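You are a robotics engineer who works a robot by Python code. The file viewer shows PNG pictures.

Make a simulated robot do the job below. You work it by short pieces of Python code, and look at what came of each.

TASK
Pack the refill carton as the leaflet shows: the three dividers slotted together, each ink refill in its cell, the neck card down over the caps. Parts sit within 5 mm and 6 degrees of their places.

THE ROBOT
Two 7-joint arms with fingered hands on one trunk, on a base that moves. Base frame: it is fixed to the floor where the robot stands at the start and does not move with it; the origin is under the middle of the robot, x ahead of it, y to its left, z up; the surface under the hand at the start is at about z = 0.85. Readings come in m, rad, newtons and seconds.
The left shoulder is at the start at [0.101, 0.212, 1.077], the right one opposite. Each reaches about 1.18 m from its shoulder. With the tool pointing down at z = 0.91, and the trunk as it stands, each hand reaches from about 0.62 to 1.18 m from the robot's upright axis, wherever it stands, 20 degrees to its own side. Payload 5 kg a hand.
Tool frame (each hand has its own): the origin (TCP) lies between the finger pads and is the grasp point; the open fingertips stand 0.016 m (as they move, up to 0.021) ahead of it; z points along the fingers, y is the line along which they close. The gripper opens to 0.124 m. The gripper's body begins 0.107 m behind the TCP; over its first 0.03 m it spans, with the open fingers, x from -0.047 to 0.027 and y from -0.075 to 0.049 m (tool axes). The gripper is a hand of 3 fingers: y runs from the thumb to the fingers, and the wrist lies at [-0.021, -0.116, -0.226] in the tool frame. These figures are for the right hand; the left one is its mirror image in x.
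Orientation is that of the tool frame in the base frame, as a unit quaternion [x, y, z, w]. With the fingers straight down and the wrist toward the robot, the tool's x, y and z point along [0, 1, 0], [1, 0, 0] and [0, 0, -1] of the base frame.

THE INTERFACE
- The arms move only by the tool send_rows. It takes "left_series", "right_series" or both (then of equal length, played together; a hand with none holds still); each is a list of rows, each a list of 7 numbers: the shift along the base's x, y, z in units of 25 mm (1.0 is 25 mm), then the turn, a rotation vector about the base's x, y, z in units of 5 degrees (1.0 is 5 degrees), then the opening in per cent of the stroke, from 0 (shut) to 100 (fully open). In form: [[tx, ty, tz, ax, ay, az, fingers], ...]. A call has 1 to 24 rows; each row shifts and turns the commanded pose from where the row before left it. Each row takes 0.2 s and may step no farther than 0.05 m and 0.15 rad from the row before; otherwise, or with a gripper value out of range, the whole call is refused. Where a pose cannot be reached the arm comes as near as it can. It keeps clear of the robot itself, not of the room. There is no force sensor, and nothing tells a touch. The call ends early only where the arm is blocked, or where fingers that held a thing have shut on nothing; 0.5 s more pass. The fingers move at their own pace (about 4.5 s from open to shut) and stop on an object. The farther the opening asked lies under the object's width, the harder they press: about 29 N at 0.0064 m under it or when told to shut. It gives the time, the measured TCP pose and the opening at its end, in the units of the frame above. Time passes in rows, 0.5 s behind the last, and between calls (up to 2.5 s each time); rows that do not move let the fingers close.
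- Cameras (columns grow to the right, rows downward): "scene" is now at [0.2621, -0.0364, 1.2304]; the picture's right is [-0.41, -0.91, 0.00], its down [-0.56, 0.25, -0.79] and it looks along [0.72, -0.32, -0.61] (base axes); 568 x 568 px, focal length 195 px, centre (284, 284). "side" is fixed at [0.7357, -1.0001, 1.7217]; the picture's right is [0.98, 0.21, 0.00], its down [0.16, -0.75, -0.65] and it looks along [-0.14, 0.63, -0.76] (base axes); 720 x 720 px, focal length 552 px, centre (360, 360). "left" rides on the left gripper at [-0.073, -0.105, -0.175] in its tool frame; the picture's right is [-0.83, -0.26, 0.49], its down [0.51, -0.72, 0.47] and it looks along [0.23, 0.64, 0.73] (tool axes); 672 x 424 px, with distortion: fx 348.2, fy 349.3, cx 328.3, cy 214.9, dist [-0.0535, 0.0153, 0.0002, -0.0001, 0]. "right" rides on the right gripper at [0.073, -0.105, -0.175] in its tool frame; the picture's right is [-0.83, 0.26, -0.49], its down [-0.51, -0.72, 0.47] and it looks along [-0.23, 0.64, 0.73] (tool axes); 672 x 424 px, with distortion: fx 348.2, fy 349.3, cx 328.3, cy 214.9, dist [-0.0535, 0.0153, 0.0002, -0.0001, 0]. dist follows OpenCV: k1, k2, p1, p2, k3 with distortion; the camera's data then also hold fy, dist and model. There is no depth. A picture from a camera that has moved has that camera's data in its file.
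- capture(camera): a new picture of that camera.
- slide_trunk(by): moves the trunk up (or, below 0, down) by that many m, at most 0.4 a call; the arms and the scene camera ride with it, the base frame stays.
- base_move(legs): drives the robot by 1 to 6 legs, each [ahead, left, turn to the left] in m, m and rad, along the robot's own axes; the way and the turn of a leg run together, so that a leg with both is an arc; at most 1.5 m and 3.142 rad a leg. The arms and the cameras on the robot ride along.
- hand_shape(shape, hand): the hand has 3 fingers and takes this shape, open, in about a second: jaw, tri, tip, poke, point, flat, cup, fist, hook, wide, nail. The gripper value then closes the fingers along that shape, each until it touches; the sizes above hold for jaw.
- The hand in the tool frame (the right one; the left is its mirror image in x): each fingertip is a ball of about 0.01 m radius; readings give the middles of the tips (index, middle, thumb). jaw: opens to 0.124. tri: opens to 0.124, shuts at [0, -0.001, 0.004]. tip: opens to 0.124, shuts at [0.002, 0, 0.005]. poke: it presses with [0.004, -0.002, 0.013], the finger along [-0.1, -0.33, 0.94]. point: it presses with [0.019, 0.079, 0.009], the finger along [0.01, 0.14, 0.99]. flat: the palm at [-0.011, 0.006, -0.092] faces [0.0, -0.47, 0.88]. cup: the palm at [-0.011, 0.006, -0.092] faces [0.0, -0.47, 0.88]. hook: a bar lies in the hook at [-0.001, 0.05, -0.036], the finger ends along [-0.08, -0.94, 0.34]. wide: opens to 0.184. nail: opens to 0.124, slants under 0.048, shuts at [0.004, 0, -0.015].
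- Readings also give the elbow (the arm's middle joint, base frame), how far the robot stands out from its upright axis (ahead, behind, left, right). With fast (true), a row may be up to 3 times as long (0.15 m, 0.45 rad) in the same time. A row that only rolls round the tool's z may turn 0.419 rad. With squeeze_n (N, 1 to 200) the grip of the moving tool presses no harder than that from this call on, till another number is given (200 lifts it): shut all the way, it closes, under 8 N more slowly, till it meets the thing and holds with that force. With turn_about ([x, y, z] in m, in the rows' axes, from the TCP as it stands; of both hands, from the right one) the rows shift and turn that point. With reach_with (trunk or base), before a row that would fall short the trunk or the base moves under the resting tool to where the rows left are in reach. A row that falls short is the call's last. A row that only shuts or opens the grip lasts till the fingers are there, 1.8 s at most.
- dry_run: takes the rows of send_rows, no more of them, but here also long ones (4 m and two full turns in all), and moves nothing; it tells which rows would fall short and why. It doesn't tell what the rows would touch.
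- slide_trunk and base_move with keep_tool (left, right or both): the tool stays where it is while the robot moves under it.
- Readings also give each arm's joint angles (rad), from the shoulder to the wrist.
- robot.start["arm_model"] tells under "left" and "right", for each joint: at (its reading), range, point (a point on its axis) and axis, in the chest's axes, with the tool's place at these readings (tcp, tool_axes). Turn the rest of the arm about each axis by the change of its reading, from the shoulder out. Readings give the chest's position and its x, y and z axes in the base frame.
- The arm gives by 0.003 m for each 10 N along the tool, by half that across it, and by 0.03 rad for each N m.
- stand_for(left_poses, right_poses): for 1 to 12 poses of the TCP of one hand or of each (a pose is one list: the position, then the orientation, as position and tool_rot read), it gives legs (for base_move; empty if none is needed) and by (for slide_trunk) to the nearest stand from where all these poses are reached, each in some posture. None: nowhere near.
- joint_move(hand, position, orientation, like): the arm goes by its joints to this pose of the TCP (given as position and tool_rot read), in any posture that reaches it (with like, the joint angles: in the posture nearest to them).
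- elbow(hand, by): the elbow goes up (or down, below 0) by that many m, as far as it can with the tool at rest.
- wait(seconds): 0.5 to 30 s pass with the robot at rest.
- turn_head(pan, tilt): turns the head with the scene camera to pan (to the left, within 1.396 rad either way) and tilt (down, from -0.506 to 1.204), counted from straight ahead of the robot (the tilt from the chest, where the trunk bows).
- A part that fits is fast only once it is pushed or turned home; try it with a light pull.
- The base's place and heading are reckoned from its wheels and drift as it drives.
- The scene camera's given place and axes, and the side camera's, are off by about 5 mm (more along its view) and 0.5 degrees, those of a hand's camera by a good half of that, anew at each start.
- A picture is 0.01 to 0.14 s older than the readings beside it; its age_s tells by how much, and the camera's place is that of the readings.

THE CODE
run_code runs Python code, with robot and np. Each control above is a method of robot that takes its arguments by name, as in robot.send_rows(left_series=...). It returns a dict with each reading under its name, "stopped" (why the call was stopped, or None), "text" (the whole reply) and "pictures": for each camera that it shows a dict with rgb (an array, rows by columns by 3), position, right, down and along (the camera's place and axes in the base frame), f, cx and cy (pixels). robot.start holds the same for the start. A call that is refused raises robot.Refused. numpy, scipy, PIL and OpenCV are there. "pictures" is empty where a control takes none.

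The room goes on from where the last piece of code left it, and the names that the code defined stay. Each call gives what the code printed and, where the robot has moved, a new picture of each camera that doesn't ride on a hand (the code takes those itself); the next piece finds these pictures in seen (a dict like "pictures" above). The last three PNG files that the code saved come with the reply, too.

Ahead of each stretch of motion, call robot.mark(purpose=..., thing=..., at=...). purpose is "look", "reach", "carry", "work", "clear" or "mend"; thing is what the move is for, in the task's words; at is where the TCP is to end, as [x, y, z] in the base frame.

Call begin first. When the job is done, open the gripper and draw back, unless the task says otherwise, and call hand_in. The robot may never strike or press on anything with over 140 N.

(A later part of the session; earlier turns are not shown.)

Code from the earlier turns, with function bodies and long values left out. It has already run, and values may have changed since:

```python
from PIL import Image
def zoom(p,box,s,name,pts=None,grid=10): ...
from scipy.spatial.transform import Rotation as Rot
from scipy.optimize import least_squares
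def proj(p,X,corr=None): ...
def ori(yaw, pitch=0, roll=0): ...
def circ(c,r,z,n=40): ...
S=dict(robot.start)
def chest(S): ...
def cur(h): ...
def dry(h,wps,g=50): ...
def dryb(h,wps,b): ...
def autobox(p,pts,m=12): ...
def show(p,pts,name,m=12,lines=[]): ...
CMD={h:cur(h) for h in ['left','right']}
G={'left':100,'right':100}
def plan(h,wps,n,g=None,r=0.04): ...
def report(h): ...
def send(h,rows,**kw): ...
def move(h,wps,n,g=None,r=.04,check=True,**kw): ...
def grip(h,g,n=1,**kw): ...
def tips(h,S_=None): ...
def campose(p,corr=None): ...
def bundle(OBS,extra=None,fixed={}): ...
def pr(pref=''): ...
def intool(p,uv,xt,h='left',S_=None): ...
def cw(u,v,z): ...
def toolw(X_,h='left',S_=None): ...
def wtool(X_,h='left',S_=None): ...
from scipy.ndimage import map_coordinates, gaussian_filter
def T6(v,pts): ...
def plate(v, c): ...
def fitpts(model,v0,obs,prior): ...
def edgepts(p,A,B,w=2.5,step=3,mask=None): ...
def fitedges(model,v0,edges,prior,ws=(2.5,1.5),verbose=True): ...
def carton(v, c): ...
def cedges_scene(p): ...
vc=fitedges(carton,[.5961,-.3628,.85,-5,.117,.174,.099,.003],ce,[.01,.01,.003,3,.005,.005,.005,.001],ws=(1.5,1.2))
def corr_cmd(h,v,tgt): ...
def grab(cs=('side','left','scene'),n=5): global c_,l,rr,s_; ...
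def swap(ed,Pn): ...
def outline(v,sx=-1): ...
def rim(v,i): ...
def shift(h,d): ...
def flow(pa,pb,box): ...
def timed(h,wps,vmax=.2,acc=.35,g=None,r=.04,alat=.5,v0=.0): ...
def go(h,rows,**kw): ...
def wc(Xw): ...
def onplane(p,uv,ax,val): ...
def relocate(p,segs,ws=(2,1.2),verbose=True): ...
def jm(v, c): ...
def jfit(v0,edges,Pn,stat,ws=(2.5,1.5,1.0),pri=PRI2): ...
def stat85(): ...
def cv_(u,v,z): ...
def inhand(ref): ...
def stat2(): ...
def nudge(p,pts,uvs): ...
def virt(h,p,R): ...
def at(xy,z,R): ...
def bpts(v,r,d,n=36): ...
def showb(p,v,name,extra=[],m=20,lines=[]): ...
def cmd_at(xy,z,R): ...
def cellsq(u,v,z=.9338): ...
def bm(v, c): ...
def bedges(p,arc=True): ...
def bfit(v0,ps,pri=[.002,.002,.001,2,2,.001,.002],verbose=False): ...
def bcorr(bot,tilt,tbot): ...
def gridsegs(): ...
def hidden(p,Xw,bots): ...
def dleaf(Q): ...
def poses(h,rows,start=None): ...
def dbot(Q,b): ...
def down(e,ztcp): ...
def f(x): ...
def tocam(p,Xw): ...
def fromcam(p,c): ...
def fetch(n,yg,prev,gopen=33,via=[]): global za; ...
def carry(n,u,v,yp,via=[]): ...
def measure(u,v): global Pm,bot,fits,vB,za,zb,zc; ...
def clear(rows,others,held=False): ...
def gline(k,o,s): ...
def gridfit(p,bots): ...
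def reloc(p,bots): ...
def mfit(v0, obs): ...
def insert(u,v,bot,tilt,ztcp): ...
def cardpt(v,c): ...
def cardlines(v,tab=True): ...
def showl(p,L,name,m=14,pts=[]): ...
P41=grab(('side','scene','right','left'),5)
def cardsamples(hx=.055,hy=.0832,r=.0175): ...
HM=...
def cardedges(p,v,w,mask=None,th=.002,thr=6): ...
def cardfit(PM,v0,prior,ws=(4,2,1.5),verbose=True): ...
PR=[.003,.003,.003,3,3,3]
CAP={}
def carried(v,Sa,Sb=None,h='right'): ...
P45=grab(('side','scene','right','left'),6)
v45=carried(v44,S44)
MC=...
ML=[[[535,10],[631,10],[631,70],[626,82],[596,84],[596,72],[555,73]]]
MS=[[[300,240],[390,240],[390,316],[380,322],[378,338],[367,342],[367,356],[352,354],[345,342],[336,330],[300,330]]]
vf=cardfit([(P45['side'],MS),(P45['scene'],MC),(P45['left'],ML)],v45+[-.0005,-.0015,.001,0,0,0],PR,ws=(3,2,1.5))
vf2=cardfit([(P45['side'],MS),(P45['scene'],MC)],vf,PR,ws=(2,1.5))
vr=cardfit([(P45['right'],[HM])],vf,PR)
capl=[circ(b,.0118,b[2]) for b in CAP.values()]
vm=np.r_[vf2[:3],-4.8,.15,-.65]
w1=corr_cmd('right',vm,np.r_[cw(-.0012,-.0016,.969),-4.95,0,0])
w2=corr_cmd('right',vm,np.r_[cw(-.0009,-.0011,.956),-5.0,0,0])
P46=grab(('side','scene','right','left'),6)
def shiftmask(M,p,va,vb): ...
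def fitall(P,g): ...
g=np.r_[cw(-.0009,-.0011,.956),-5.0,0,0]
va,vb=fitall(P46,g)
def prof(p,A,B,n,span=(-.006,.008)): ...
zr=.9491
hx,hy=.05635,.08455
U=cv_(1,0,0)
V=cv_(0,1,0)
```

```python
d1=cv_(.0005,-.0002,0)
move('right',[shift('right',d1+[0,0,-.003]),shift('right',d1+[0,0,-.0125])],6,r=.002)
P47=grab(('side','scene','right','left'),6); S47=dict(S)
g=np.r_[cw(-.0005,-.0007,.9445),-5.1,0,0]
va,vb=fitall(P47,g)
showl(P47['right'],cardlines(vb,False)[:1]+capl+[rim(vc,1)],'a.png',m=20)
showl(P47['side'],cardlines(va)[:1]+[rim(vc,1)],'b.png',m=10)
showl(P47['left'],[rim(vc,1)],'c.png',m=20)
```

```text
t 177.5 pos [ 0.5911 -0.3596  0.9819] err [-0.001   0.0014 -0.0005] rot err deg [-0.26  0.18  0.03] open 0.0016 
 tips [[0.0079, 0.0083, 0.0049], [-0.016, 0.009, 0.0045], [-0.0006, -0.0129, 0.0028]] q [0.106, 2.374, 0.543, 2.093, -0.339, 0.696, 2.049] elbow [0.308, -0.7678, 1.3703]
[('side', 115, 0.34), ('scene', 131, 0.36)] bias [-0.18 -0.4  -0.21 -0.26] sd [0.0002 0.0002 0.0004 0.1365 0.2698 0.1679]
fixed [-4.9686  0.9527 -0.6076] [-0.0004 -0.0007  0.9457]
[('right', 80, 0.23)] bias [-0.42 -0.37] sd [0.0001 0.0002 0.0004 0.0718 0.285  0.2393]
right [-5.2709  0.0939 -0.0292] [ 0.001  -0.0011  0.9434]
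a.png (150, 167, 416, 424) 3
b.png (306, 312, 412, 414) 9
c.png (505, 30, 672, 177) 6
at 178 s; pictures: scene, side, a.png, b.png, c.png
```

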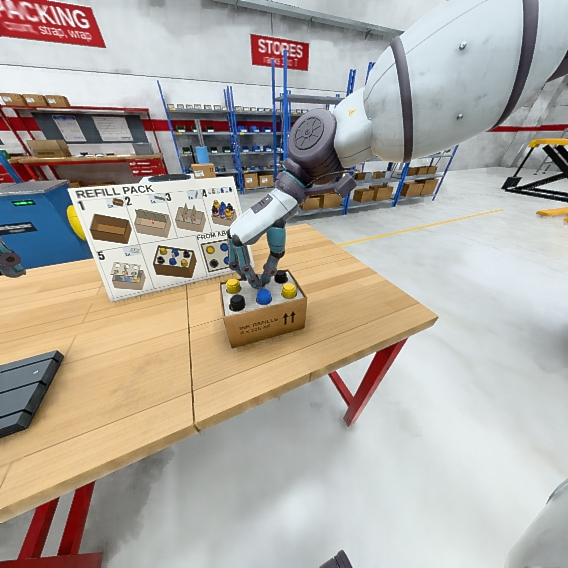

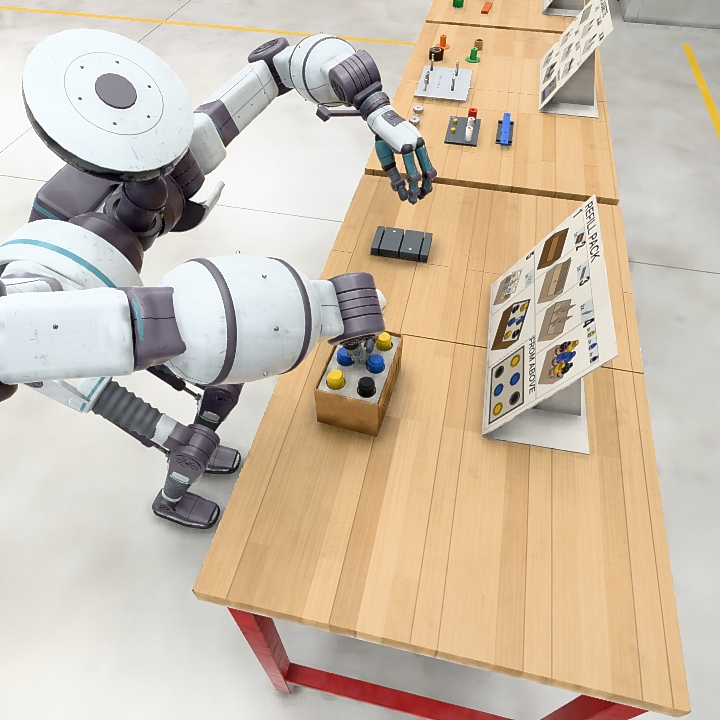

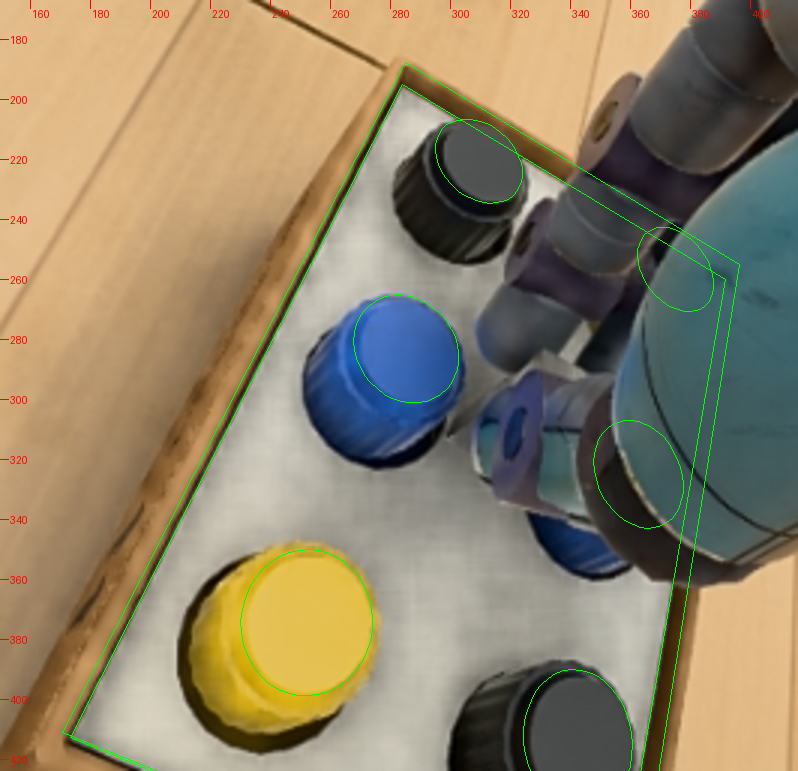

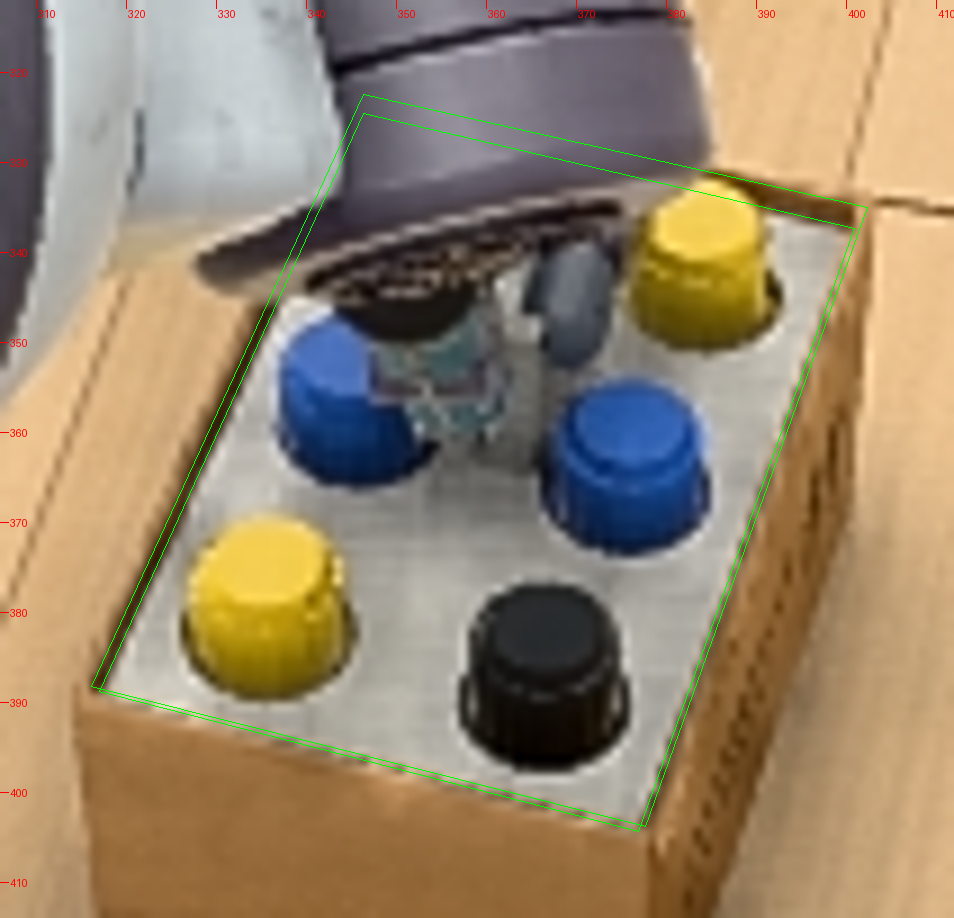

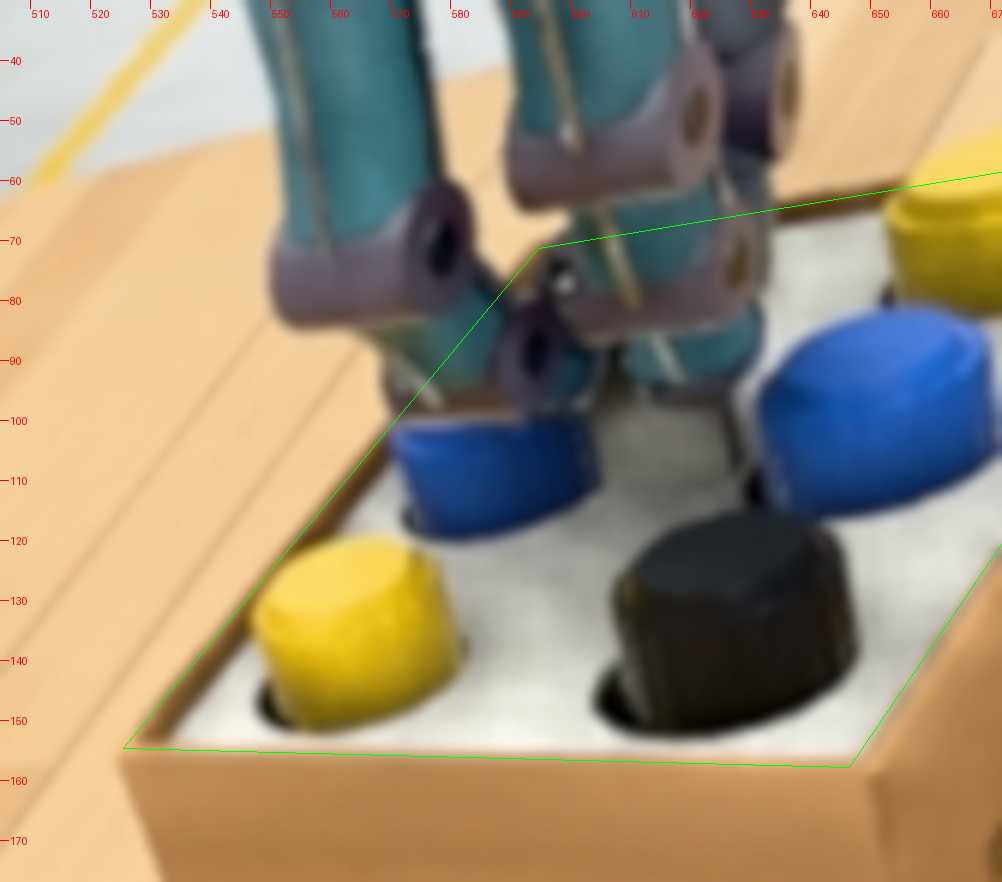

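```python
move('right',[shift('right',cv_(-.0001,0,0)+[0,0,-.0078])],5)
P48=grab(('side','scene','right','left'),6); S48=dict(S)
g=np.r_[cw(-.0005,-.0007,.937),-5.1,0,0]
va,vb=fitall(P48,g)
print([wc(t) for t in tips('right')])
print('card in hand',flow(P47['right'],P48['right'],(315,278,345,298)))
showl(P48['right'],cardlines(vb,False)[:1]+capl+[rim(vc,1)],'a.png',m=20)
showl(P48['scene'],[rim(vc,1)]+capl,'b.png',m=10)
showl(P48['left'],[rim(vc,1)]+capl,'c.png',m=20)
```

```text
t 178.7 pos [ 0.592  -0.3596  0.9748] err [0.     0.0014 0.0002] rot err deg [-0.27  0.07  0.02] open 0.0016 
 tips [[0.0079, 0.0083, 0.0049], [-0.016, 0.009, 0.0045], [-0.0006, -0.0129, 0.0028]] q [0.096, 2.374, 0.539, 2.096, -0.342, 0.684, 2.042] elbow [0.3091, -0.7663, 1.3666]
[('side', 92, 0.32), ('scene', 104, 0.31)] bias [ 0.1  -0.09 -0.01 -0.05] sd [0.0002 0.0002 0.0004 0.1472 0.3356 0.2067]
fixed [-4.9296  0.1433  0.1214] [ 0.0006 -0.0009  0.9375]
[('right', 77, 0.35)] bias [-0.48 -0.32] sd [0.0001 0.0002 0.0004 0.0733 0.3059 0.2852]
right [-4.8852 -0.1677  0.5024] [ 0.     -0.0007  0.936 ]
[array([-0.0119,  0.0104,  0.9704]), array([0.012 , 0.0114, 0.9704]), array([-0.0031, -0.0107,  0.9715])]
card in hand (array([-0.03,  0.06]), 0.958)
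a.png (154, 163, 422, 424) 3
b.png (209, 259, 315, 326) 10
c.png (505, 29, 672, 178) 6
at 179 s; pictures: scene, side, a.png, b.png, c.png
```

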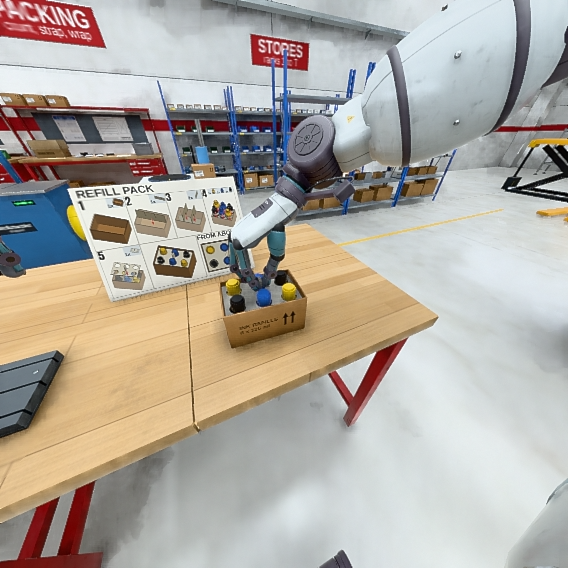

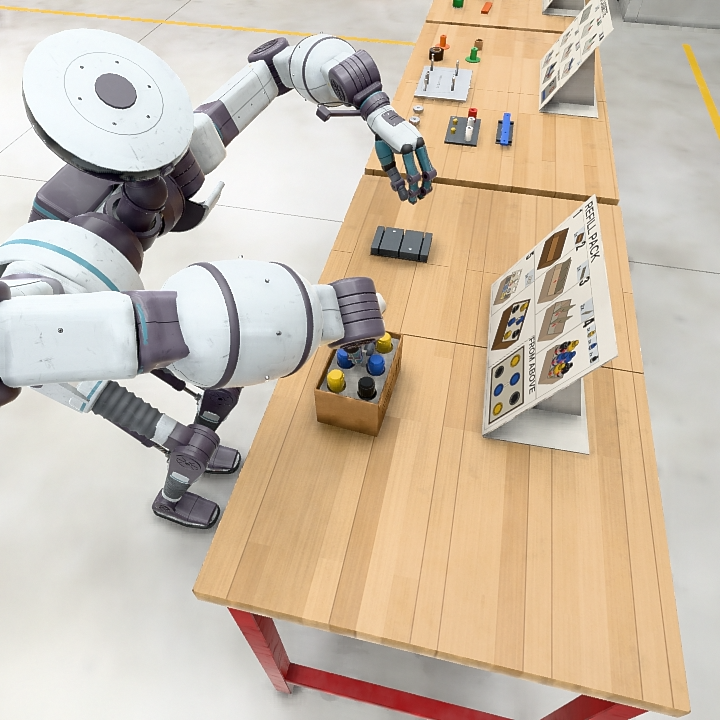

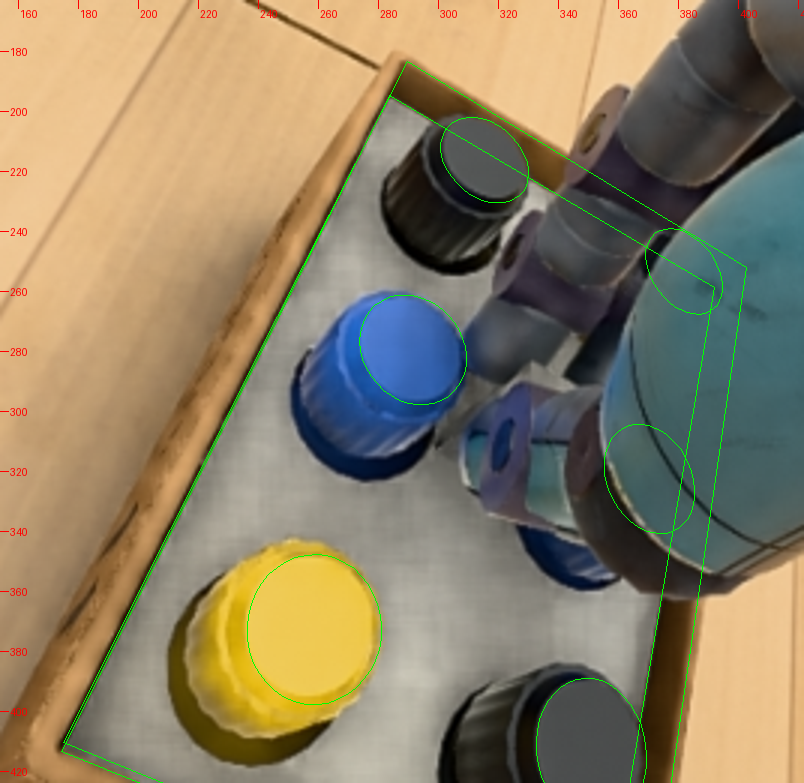

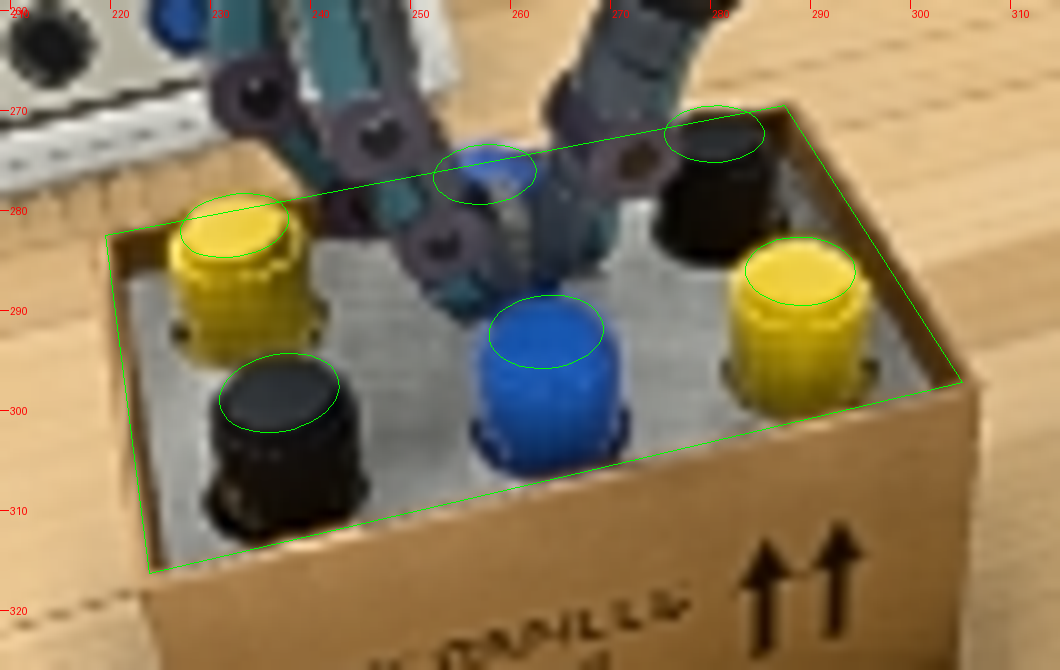

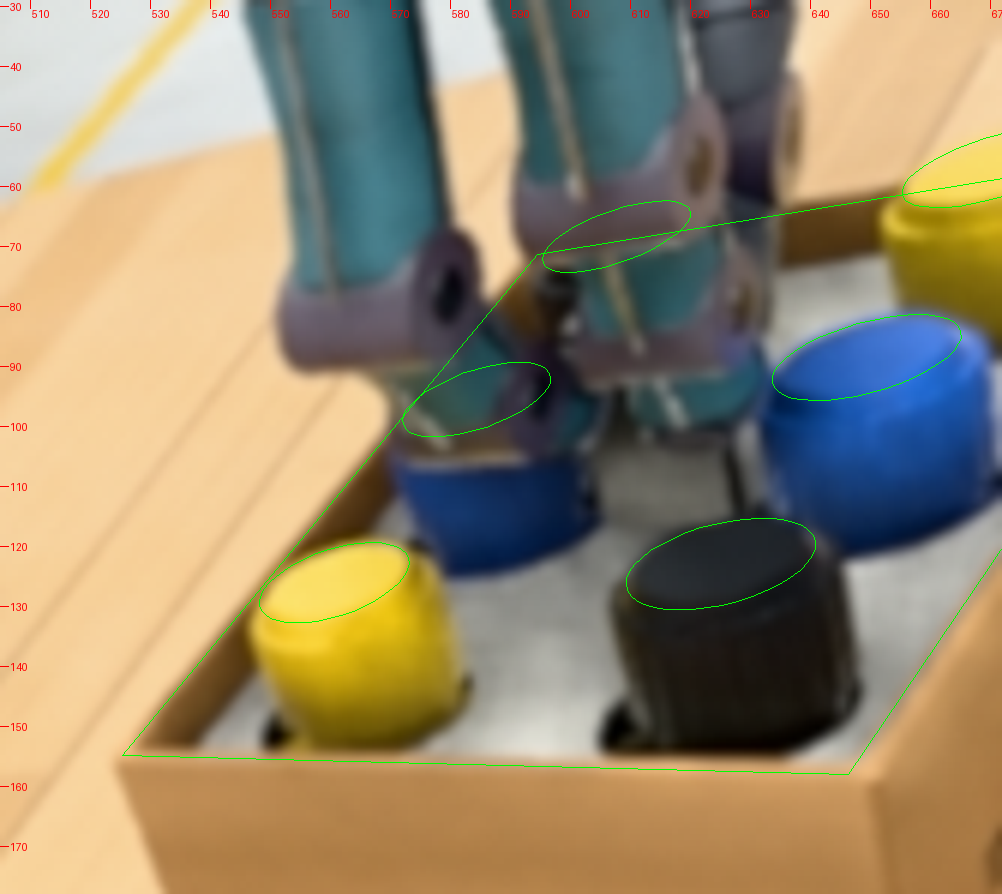

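```python
robot.mark(purpose='clear',thing='neck card',at=[.62,-.52,1.08])
grip('right',12,n=1)
P49=grab(('side','scene','right','left'),6); S49=dict(S)
g=np.r_[cw(-.0002,-.0007,.936),-5.0,0,0]
va,vb=fitall(P49,g)
print([wc(t) for t in tips('right')])
showl(P49['right'],cardlines(vb,False)[:1]+capl+[rim(vc,1)],'a.png',m=20)
showl(P49['scene'],[rim(vc,1)]+capl,'b.png',m=10)
showl(P49['left'],[rim(vc,1)]+capl,'c.png',m=20)
```

```text
t 180.0 pos [ 0.5919 -0.3606  0.9735] err [-0.0001  0.0004 -0.0011] rot err deg [-0.27  0.07  0.02] open 0.0151 
 tips [[0.0078, 0.0178, 0.005], [-0.0157, 0.0182, 0.0051], [0.0001, -0.0202, 0.0046]] q [0.094, 2.374, 0.539, 2.096, -0.344, 0.682, 2.04] elbow [0.3129, -0.7688, 1.3677]
[('side', 96, 0.33), ('scene', 106, 0.31)] bias [ 0.06 -0.06 -0.   -0.06] sd [0.0002 0.0002 0.0004 0.1485 0.3235 0.2037]
fixed [-4.8963  0.3107  0.1432] [ 0.0006 -0.001   0.9375]
[('right', 74, 0.21)] bias [-0.59 -0.36] sd [0.0001 0.0002 0.0004 0.0732 0.3267 0.2812]
right [-4.9492 -0.1461  0.4183] [ 0.0002 -0.0015  0.9359]
[array([-0.0119,  0.0189,  0.9694]), array([0.0116, 0.0196, 0.9688]), array([-0.0038, -0.019 ,  0.9681])]
a.png (155, 161, 423, 424) 3
b.png (209, 259, 315, 326) 10
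c.png (505, 29, 672, 178) 6
at 180 s; pictures: scene, side, a.png, b.png, c.png
```

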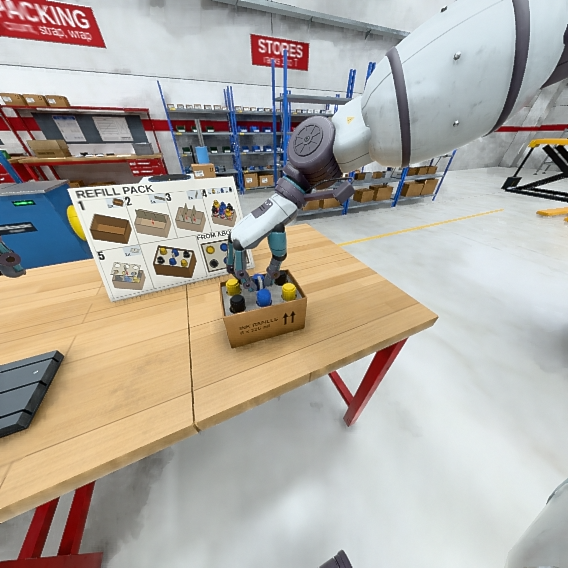

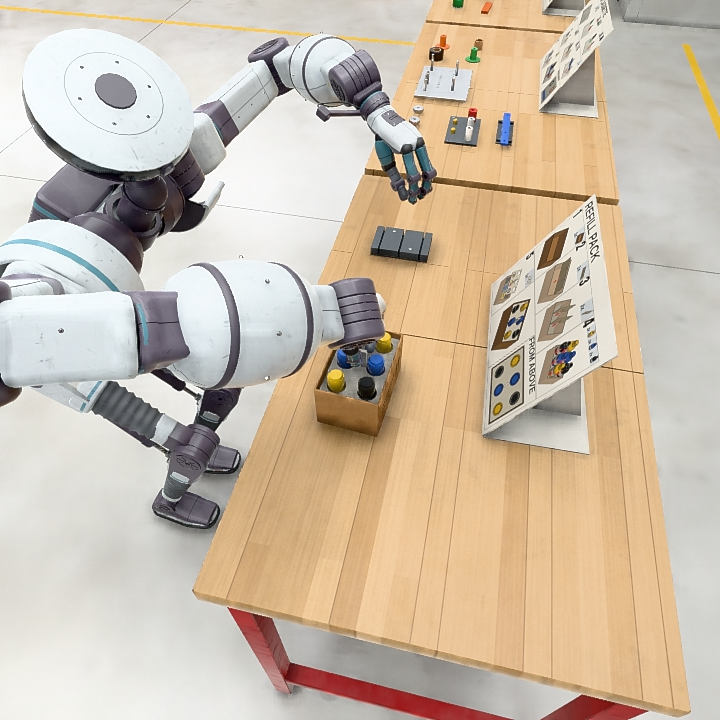

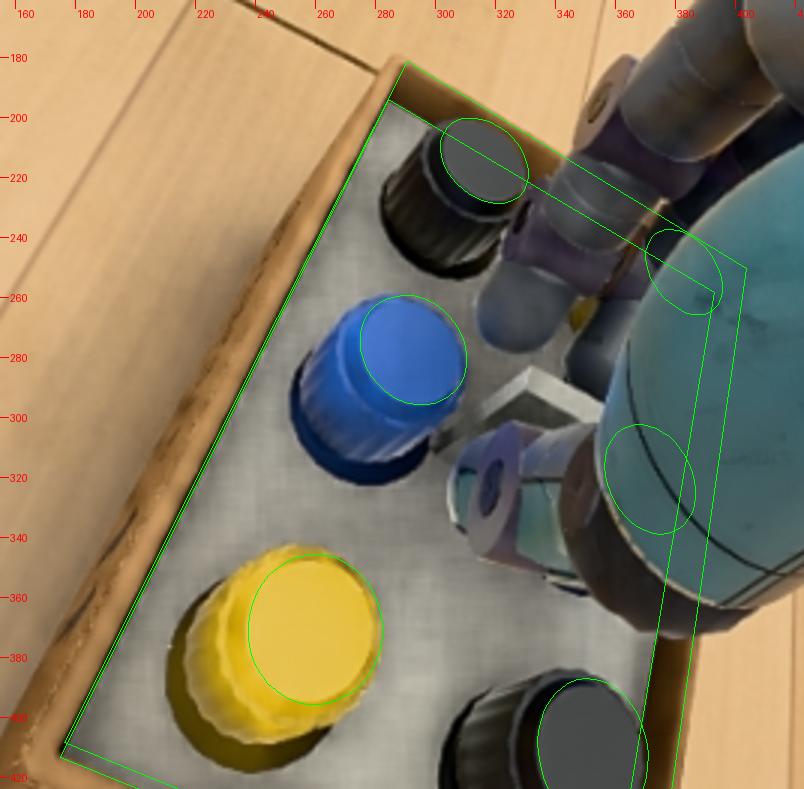

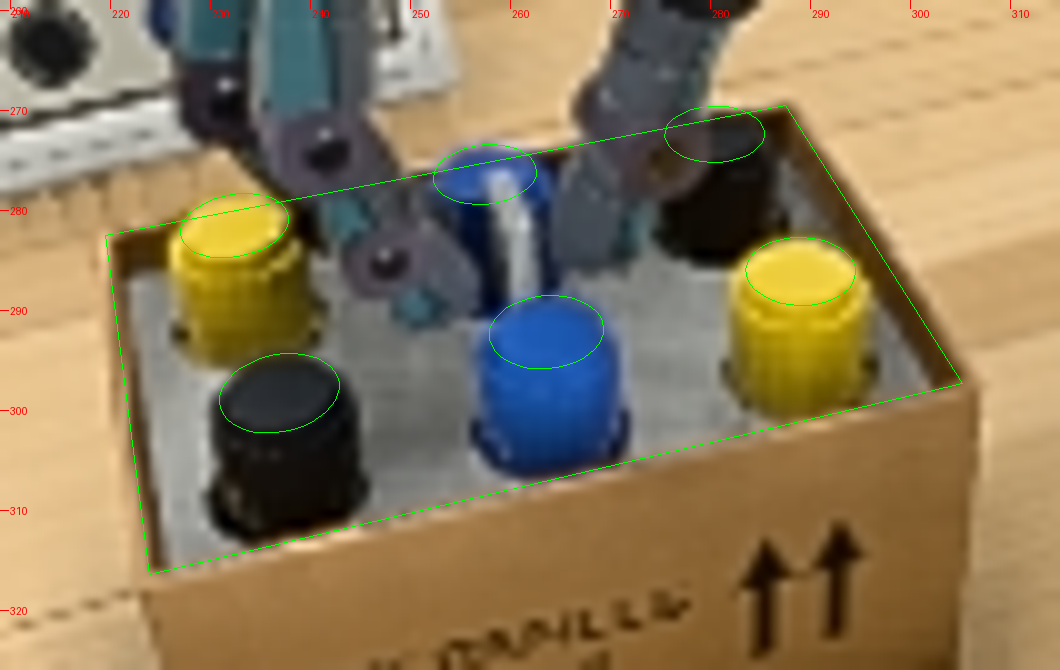

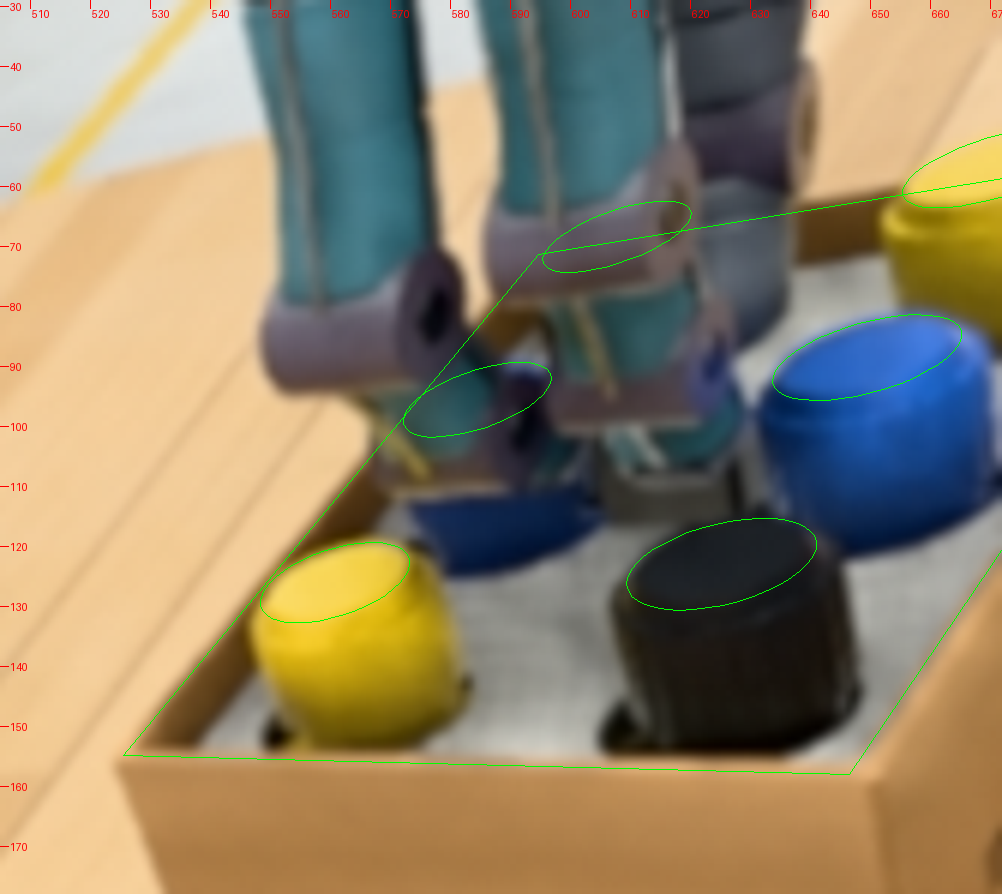

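```python
p,R=CMD['right']
end=np.array([.61,-.50,1.08])
robot.mark(purpose='clear',thing='neck card',at=[float(x) for x in end])
rows=timed('right',[(p+[0,0,.105],R),(end,ori(85))],r=[(.06,.07)],vmax=.18,g=[12,12,12,14,20,28,36,44,52,60,68,76,84,92,100])
rows[-1][6]=100.
print((p+np.cumsum(np.array(rows)[:,:3],0)*.025).round(3),[r_[6] for r_ in rows])
lrows=[[0,0,0,0,0,0,float(x)] for x in np.linspace(G['left'],100,len(rows)+1)[1:]]
t=robot.dry_run(right_series=rows,left_series=lrows)['text']; print(t[:60])
assert t.startswith('every')
r=robot.send_rows(right_series=rows,left_series=lrows); S.update(r); print(r['stopped'])
CMD['right']=(end,ori(85)); G['right']=G['left']=100
report('right'); report('left')
P50=grab(('side','scene','right','left'),8)
Zr=showl(P50['right'],[rim(vc,1)],'a.png',m=20,pts=list(CAP.values()))
Zs=showl(P50['side'],[rim(vc,1)],'b.png',m=10,pts=list(CAP.values()))
Zc=showl(P50['scene'],[rim(vc,1)],'c.png',m=10,pts=list(CAP.values()))
```

```text
[[ 0.592 -0.361  0.977]
 [ 0.592 -0.361  0.985]
 [ 0.592 -0.361  0.998]
 [ 0.592 -0.361  1.021]
 [ 0.593 -0.368  1.052]
 [ 0.596 -0.389  1.072]
 [ 0.6   -0.421  1.079]
 [ 0.604 -0.454  1.08 ]
 [ 0.607 -0.477  1.08 ]
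 [ 0.609 -0.49   1.08 ]
 [ 0.61  -0.497  1.08 ]
 [ 0.61  -0.5    1.08 ]] [12.0, 12.0, 12.0, 14.0, 20.0, 28.0, 36.0, 44.0, 52.0, 60.0, 68.0, 100.0]
every row is in reach
left fingertips at the last pose, as n
None
t 182.9 pos [ 0.6091 -0.4978  1.0789] err [-0.0009  0.0022 -0.0011] rot err deg [-0.23 -0.1   0.3 ] open 0.0575 
 tips [[0.0079, 0.0401, 0.0058], [-0.0158, 0.0403, 0.005], [-0.0007, -0.0407, 0.004]] q [0.302, 2.218, 0.466, 1.906, -0.403, 1.08, 2.018] elbow [0.2288, -0.8192, 1.3504]
t 182.9 pos [0.6202 0.0003 1.0718] err [0.0002 0.0003 0.0018] rot err deg [-0.28 -0.06 -0.34] open 0.0678 
 tips [[-0.0089, 0.0447, 0.0053], [0.0162, 0.0452, 0.0049], [-0.0003, -0.0467, 0.002]] q [2.505, 1.438, -1.457, 2.314, -1.602, 0.855, -2.752] elbow [0.1925, 0.4446, 1.1113]
a.png (186, 118, 367, 320) 4
b.png (306, 312, 412, 413) 9
c.png (209, 259, 315, 326) 10
at 184 s; pictures: scene, side, a.png, b.png, c.png
```

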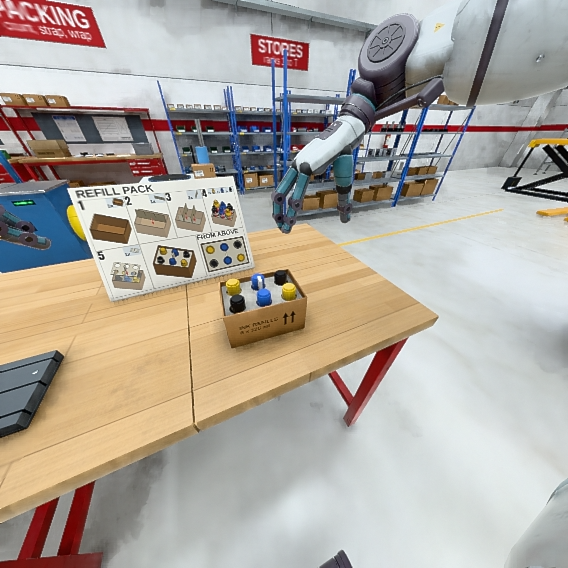

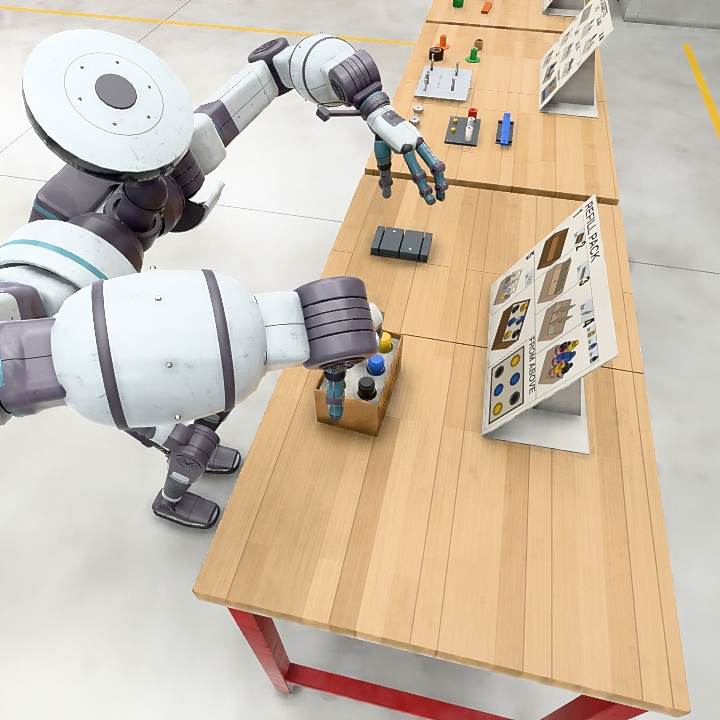

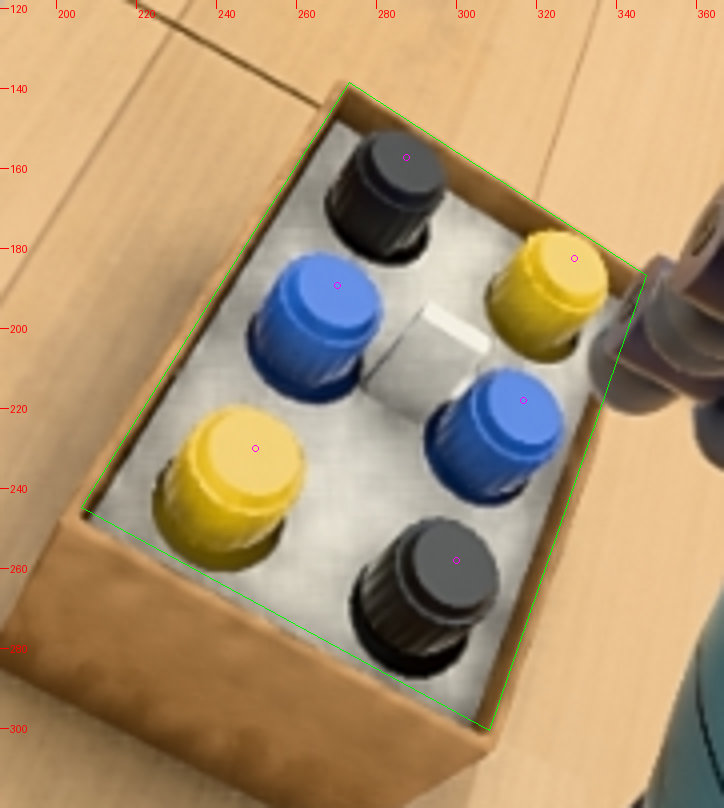

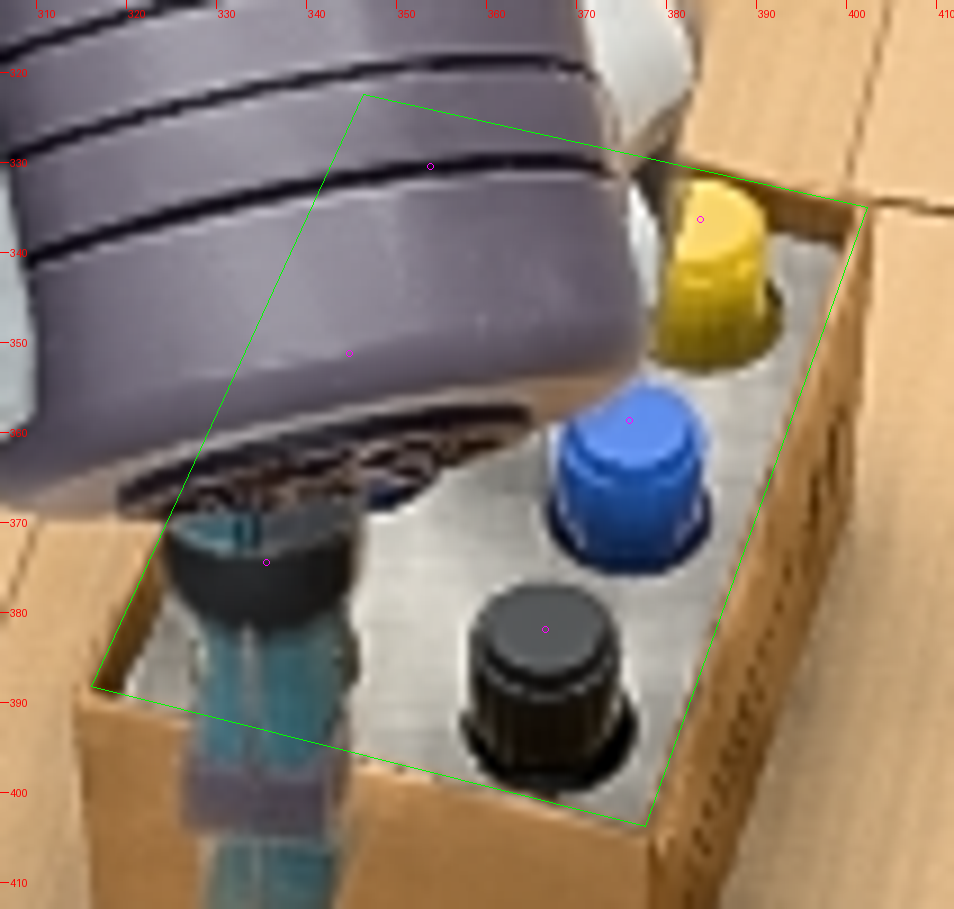

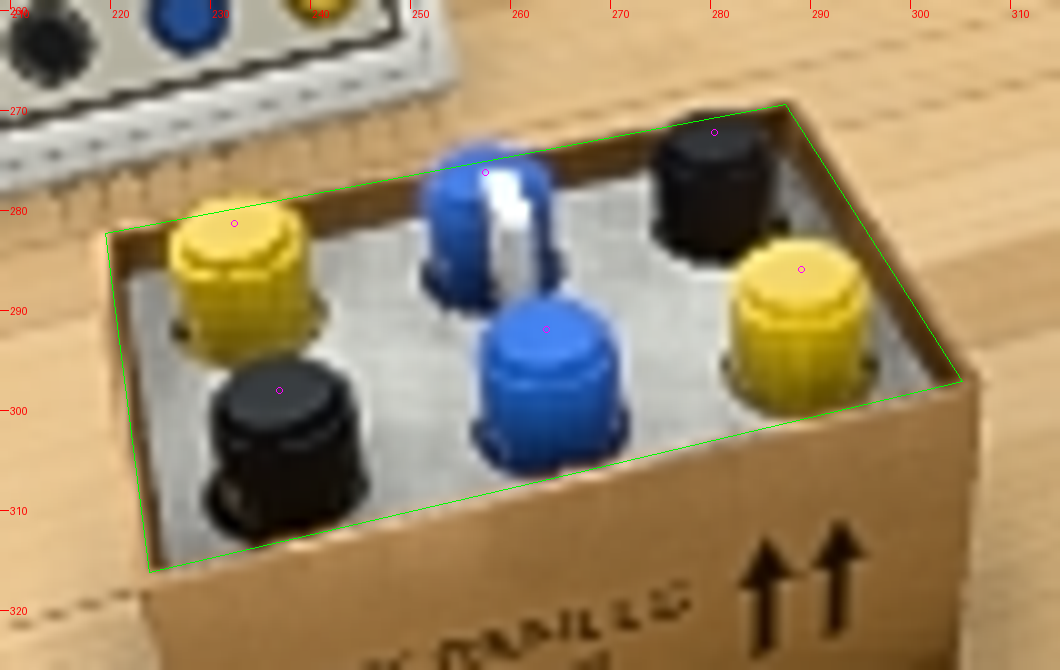

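```python
P51=grab(('side','scene','right','left'),8)
pr=P51['right']
tops={'nl':(402,162),'fl':(571,260),'nm':(333,288),'fm':(520,403),'nr':(250,451),'fr':(452,562)}
cor=[((-1,1,1,1),(347,84)),((1,1,1,1),(645,276)),((1,-1,1,1),(487,735)),((-1,-1,1,1),(78,513))]
p0=P50['right']
vcf=fitpts(lambda v,c:carton(np.r_[v[:2],vc[2],v[2],vc[4:]],c),[vc[0],vc[1],vc[3]],[(p0,c,np.array(Zr(*u))) for c,u in cor],np.array([.01,.01,5]))
print('carton in this picture',vcf)
for k,u in tops.items():
    s=least_squares(lambda X:proj(p0,np.r_[X,.9657])-np.array(Zr(*u)),[.6,-.36],x_scale=.001).x
    q=Rot.from_euler('z',-vcf[2],degrees=True).apply(np.r_[s-vcf[:2],0])[:2]
    nom=np.array([-.0287 if k[0]=='n' else .0287,{'l':.0574,'m':0,'r':-.0574}[k[1]]]); print(k,((q-nom)*1000).round(1),round(1000*np.linalg.norm(q-nom),1))
vz=cardfit([(pr,None),(P51['scene'],None)],np.r_[cw(0,-.001,.9365),-5,0,0],PR,ws=(3,2,1.5)); print(vz[3:],wc(vz[:3]))
Image.fromarray(P41['right']['rgb']).crop((370,0,672,160)).resize((1208,640),Image.BICUBIC).rotate(90,expand=True).save('a.png')
zoom(P51['scene'],(65,170,320,355),4,'b.png',grid=0)
print(S['left_opening'] if 'left_opening' in S else [k for k in S if 'open' in k])
```

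```text
[-0.2  0.2 -0.1  0.3  0.2 -0.2 -0.  -0.1]
carton in this picture [ 0.5952 -0.3633 -5.0387]
nl [-2.4 -4.9] 5.5
fl [-2.  -1.4] 2.5
nm [-2.3 -1.1] 2.5
fm [-0.5 -1.5] 1.6
nr [-0.9 -0. ] 0.9
fr [-1.7  1. ] 2.0
[('right', 149, 0.43), ('scene', 134, 0.27)] bias [-0.38 -0.3  -0.11  0.18] sd [0.0001 0.0001 0.0003 0.0806 0.2151 0.1442]
[-5.0914  0.2096 -0.1727] [ 0.0012 -0.0011  0.9359]
0.0678
at 184 s; pictures: a.png, b.png
```

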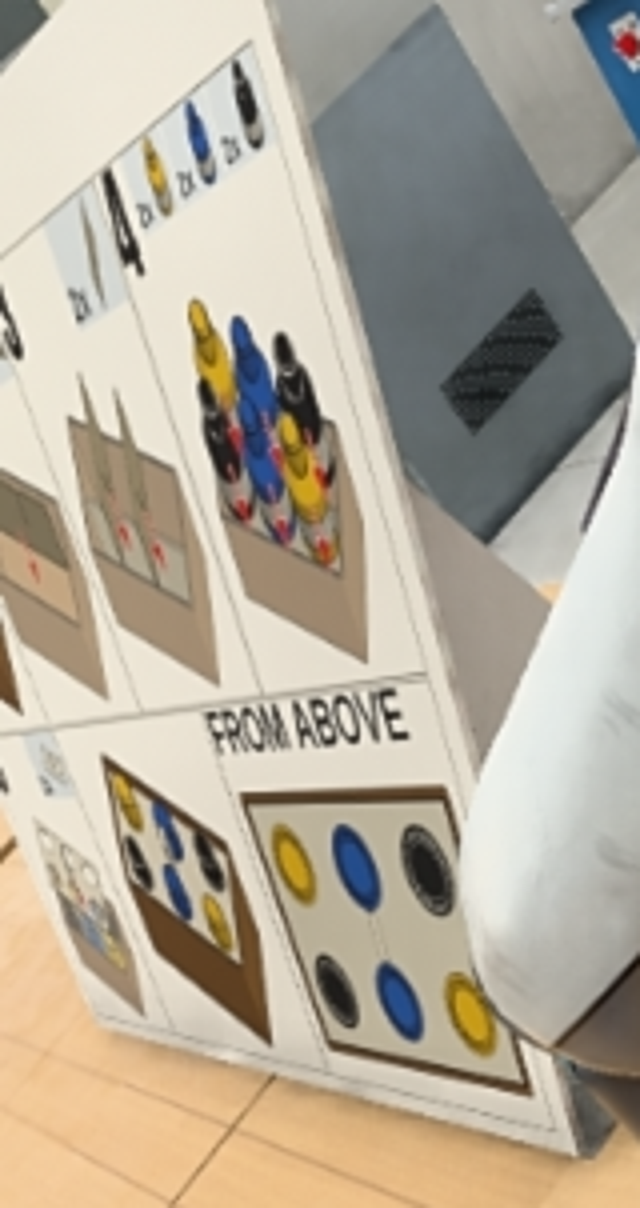

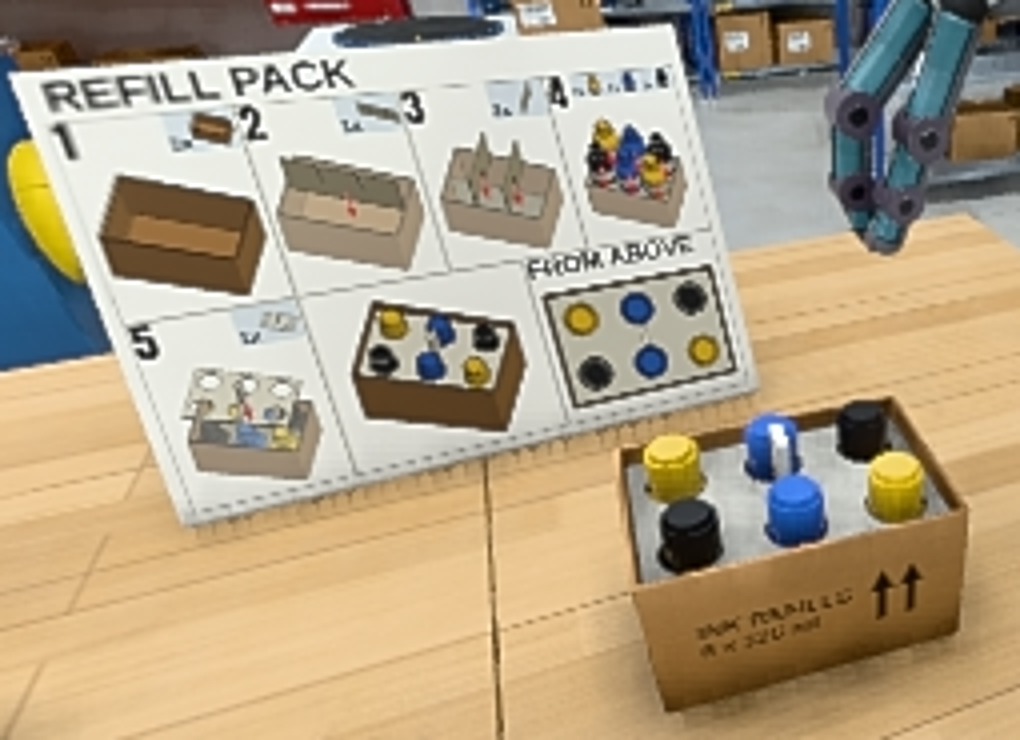

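```python
def gam(p,gm=.55):
    q=dict(p); q['rgb']=(255*(p['rgb']/255.)**gm).astype(np.uint8); return q
nl=CAP['nl']
Z1=show(gam(P51['right']),[nl,nl-[0,0,.03]],'a.png',m=26)
Z2=show(gam(P49['right']),[nl,nl-[0,0,.03]],'b.png',m=38)
Z3=showl(gam(P51['left'],.7),[rim(vc,1)],'c.png',m=10,pts=list(CAP.values()))
```

```text
a.png box (251, 131, 313, 197) scale 15
b.png box (260, 176, 354, 272) scale 10
c.png (515, 40, 672, 168) 7
at 184 s; pictures: a.png, b.png, c.png
```

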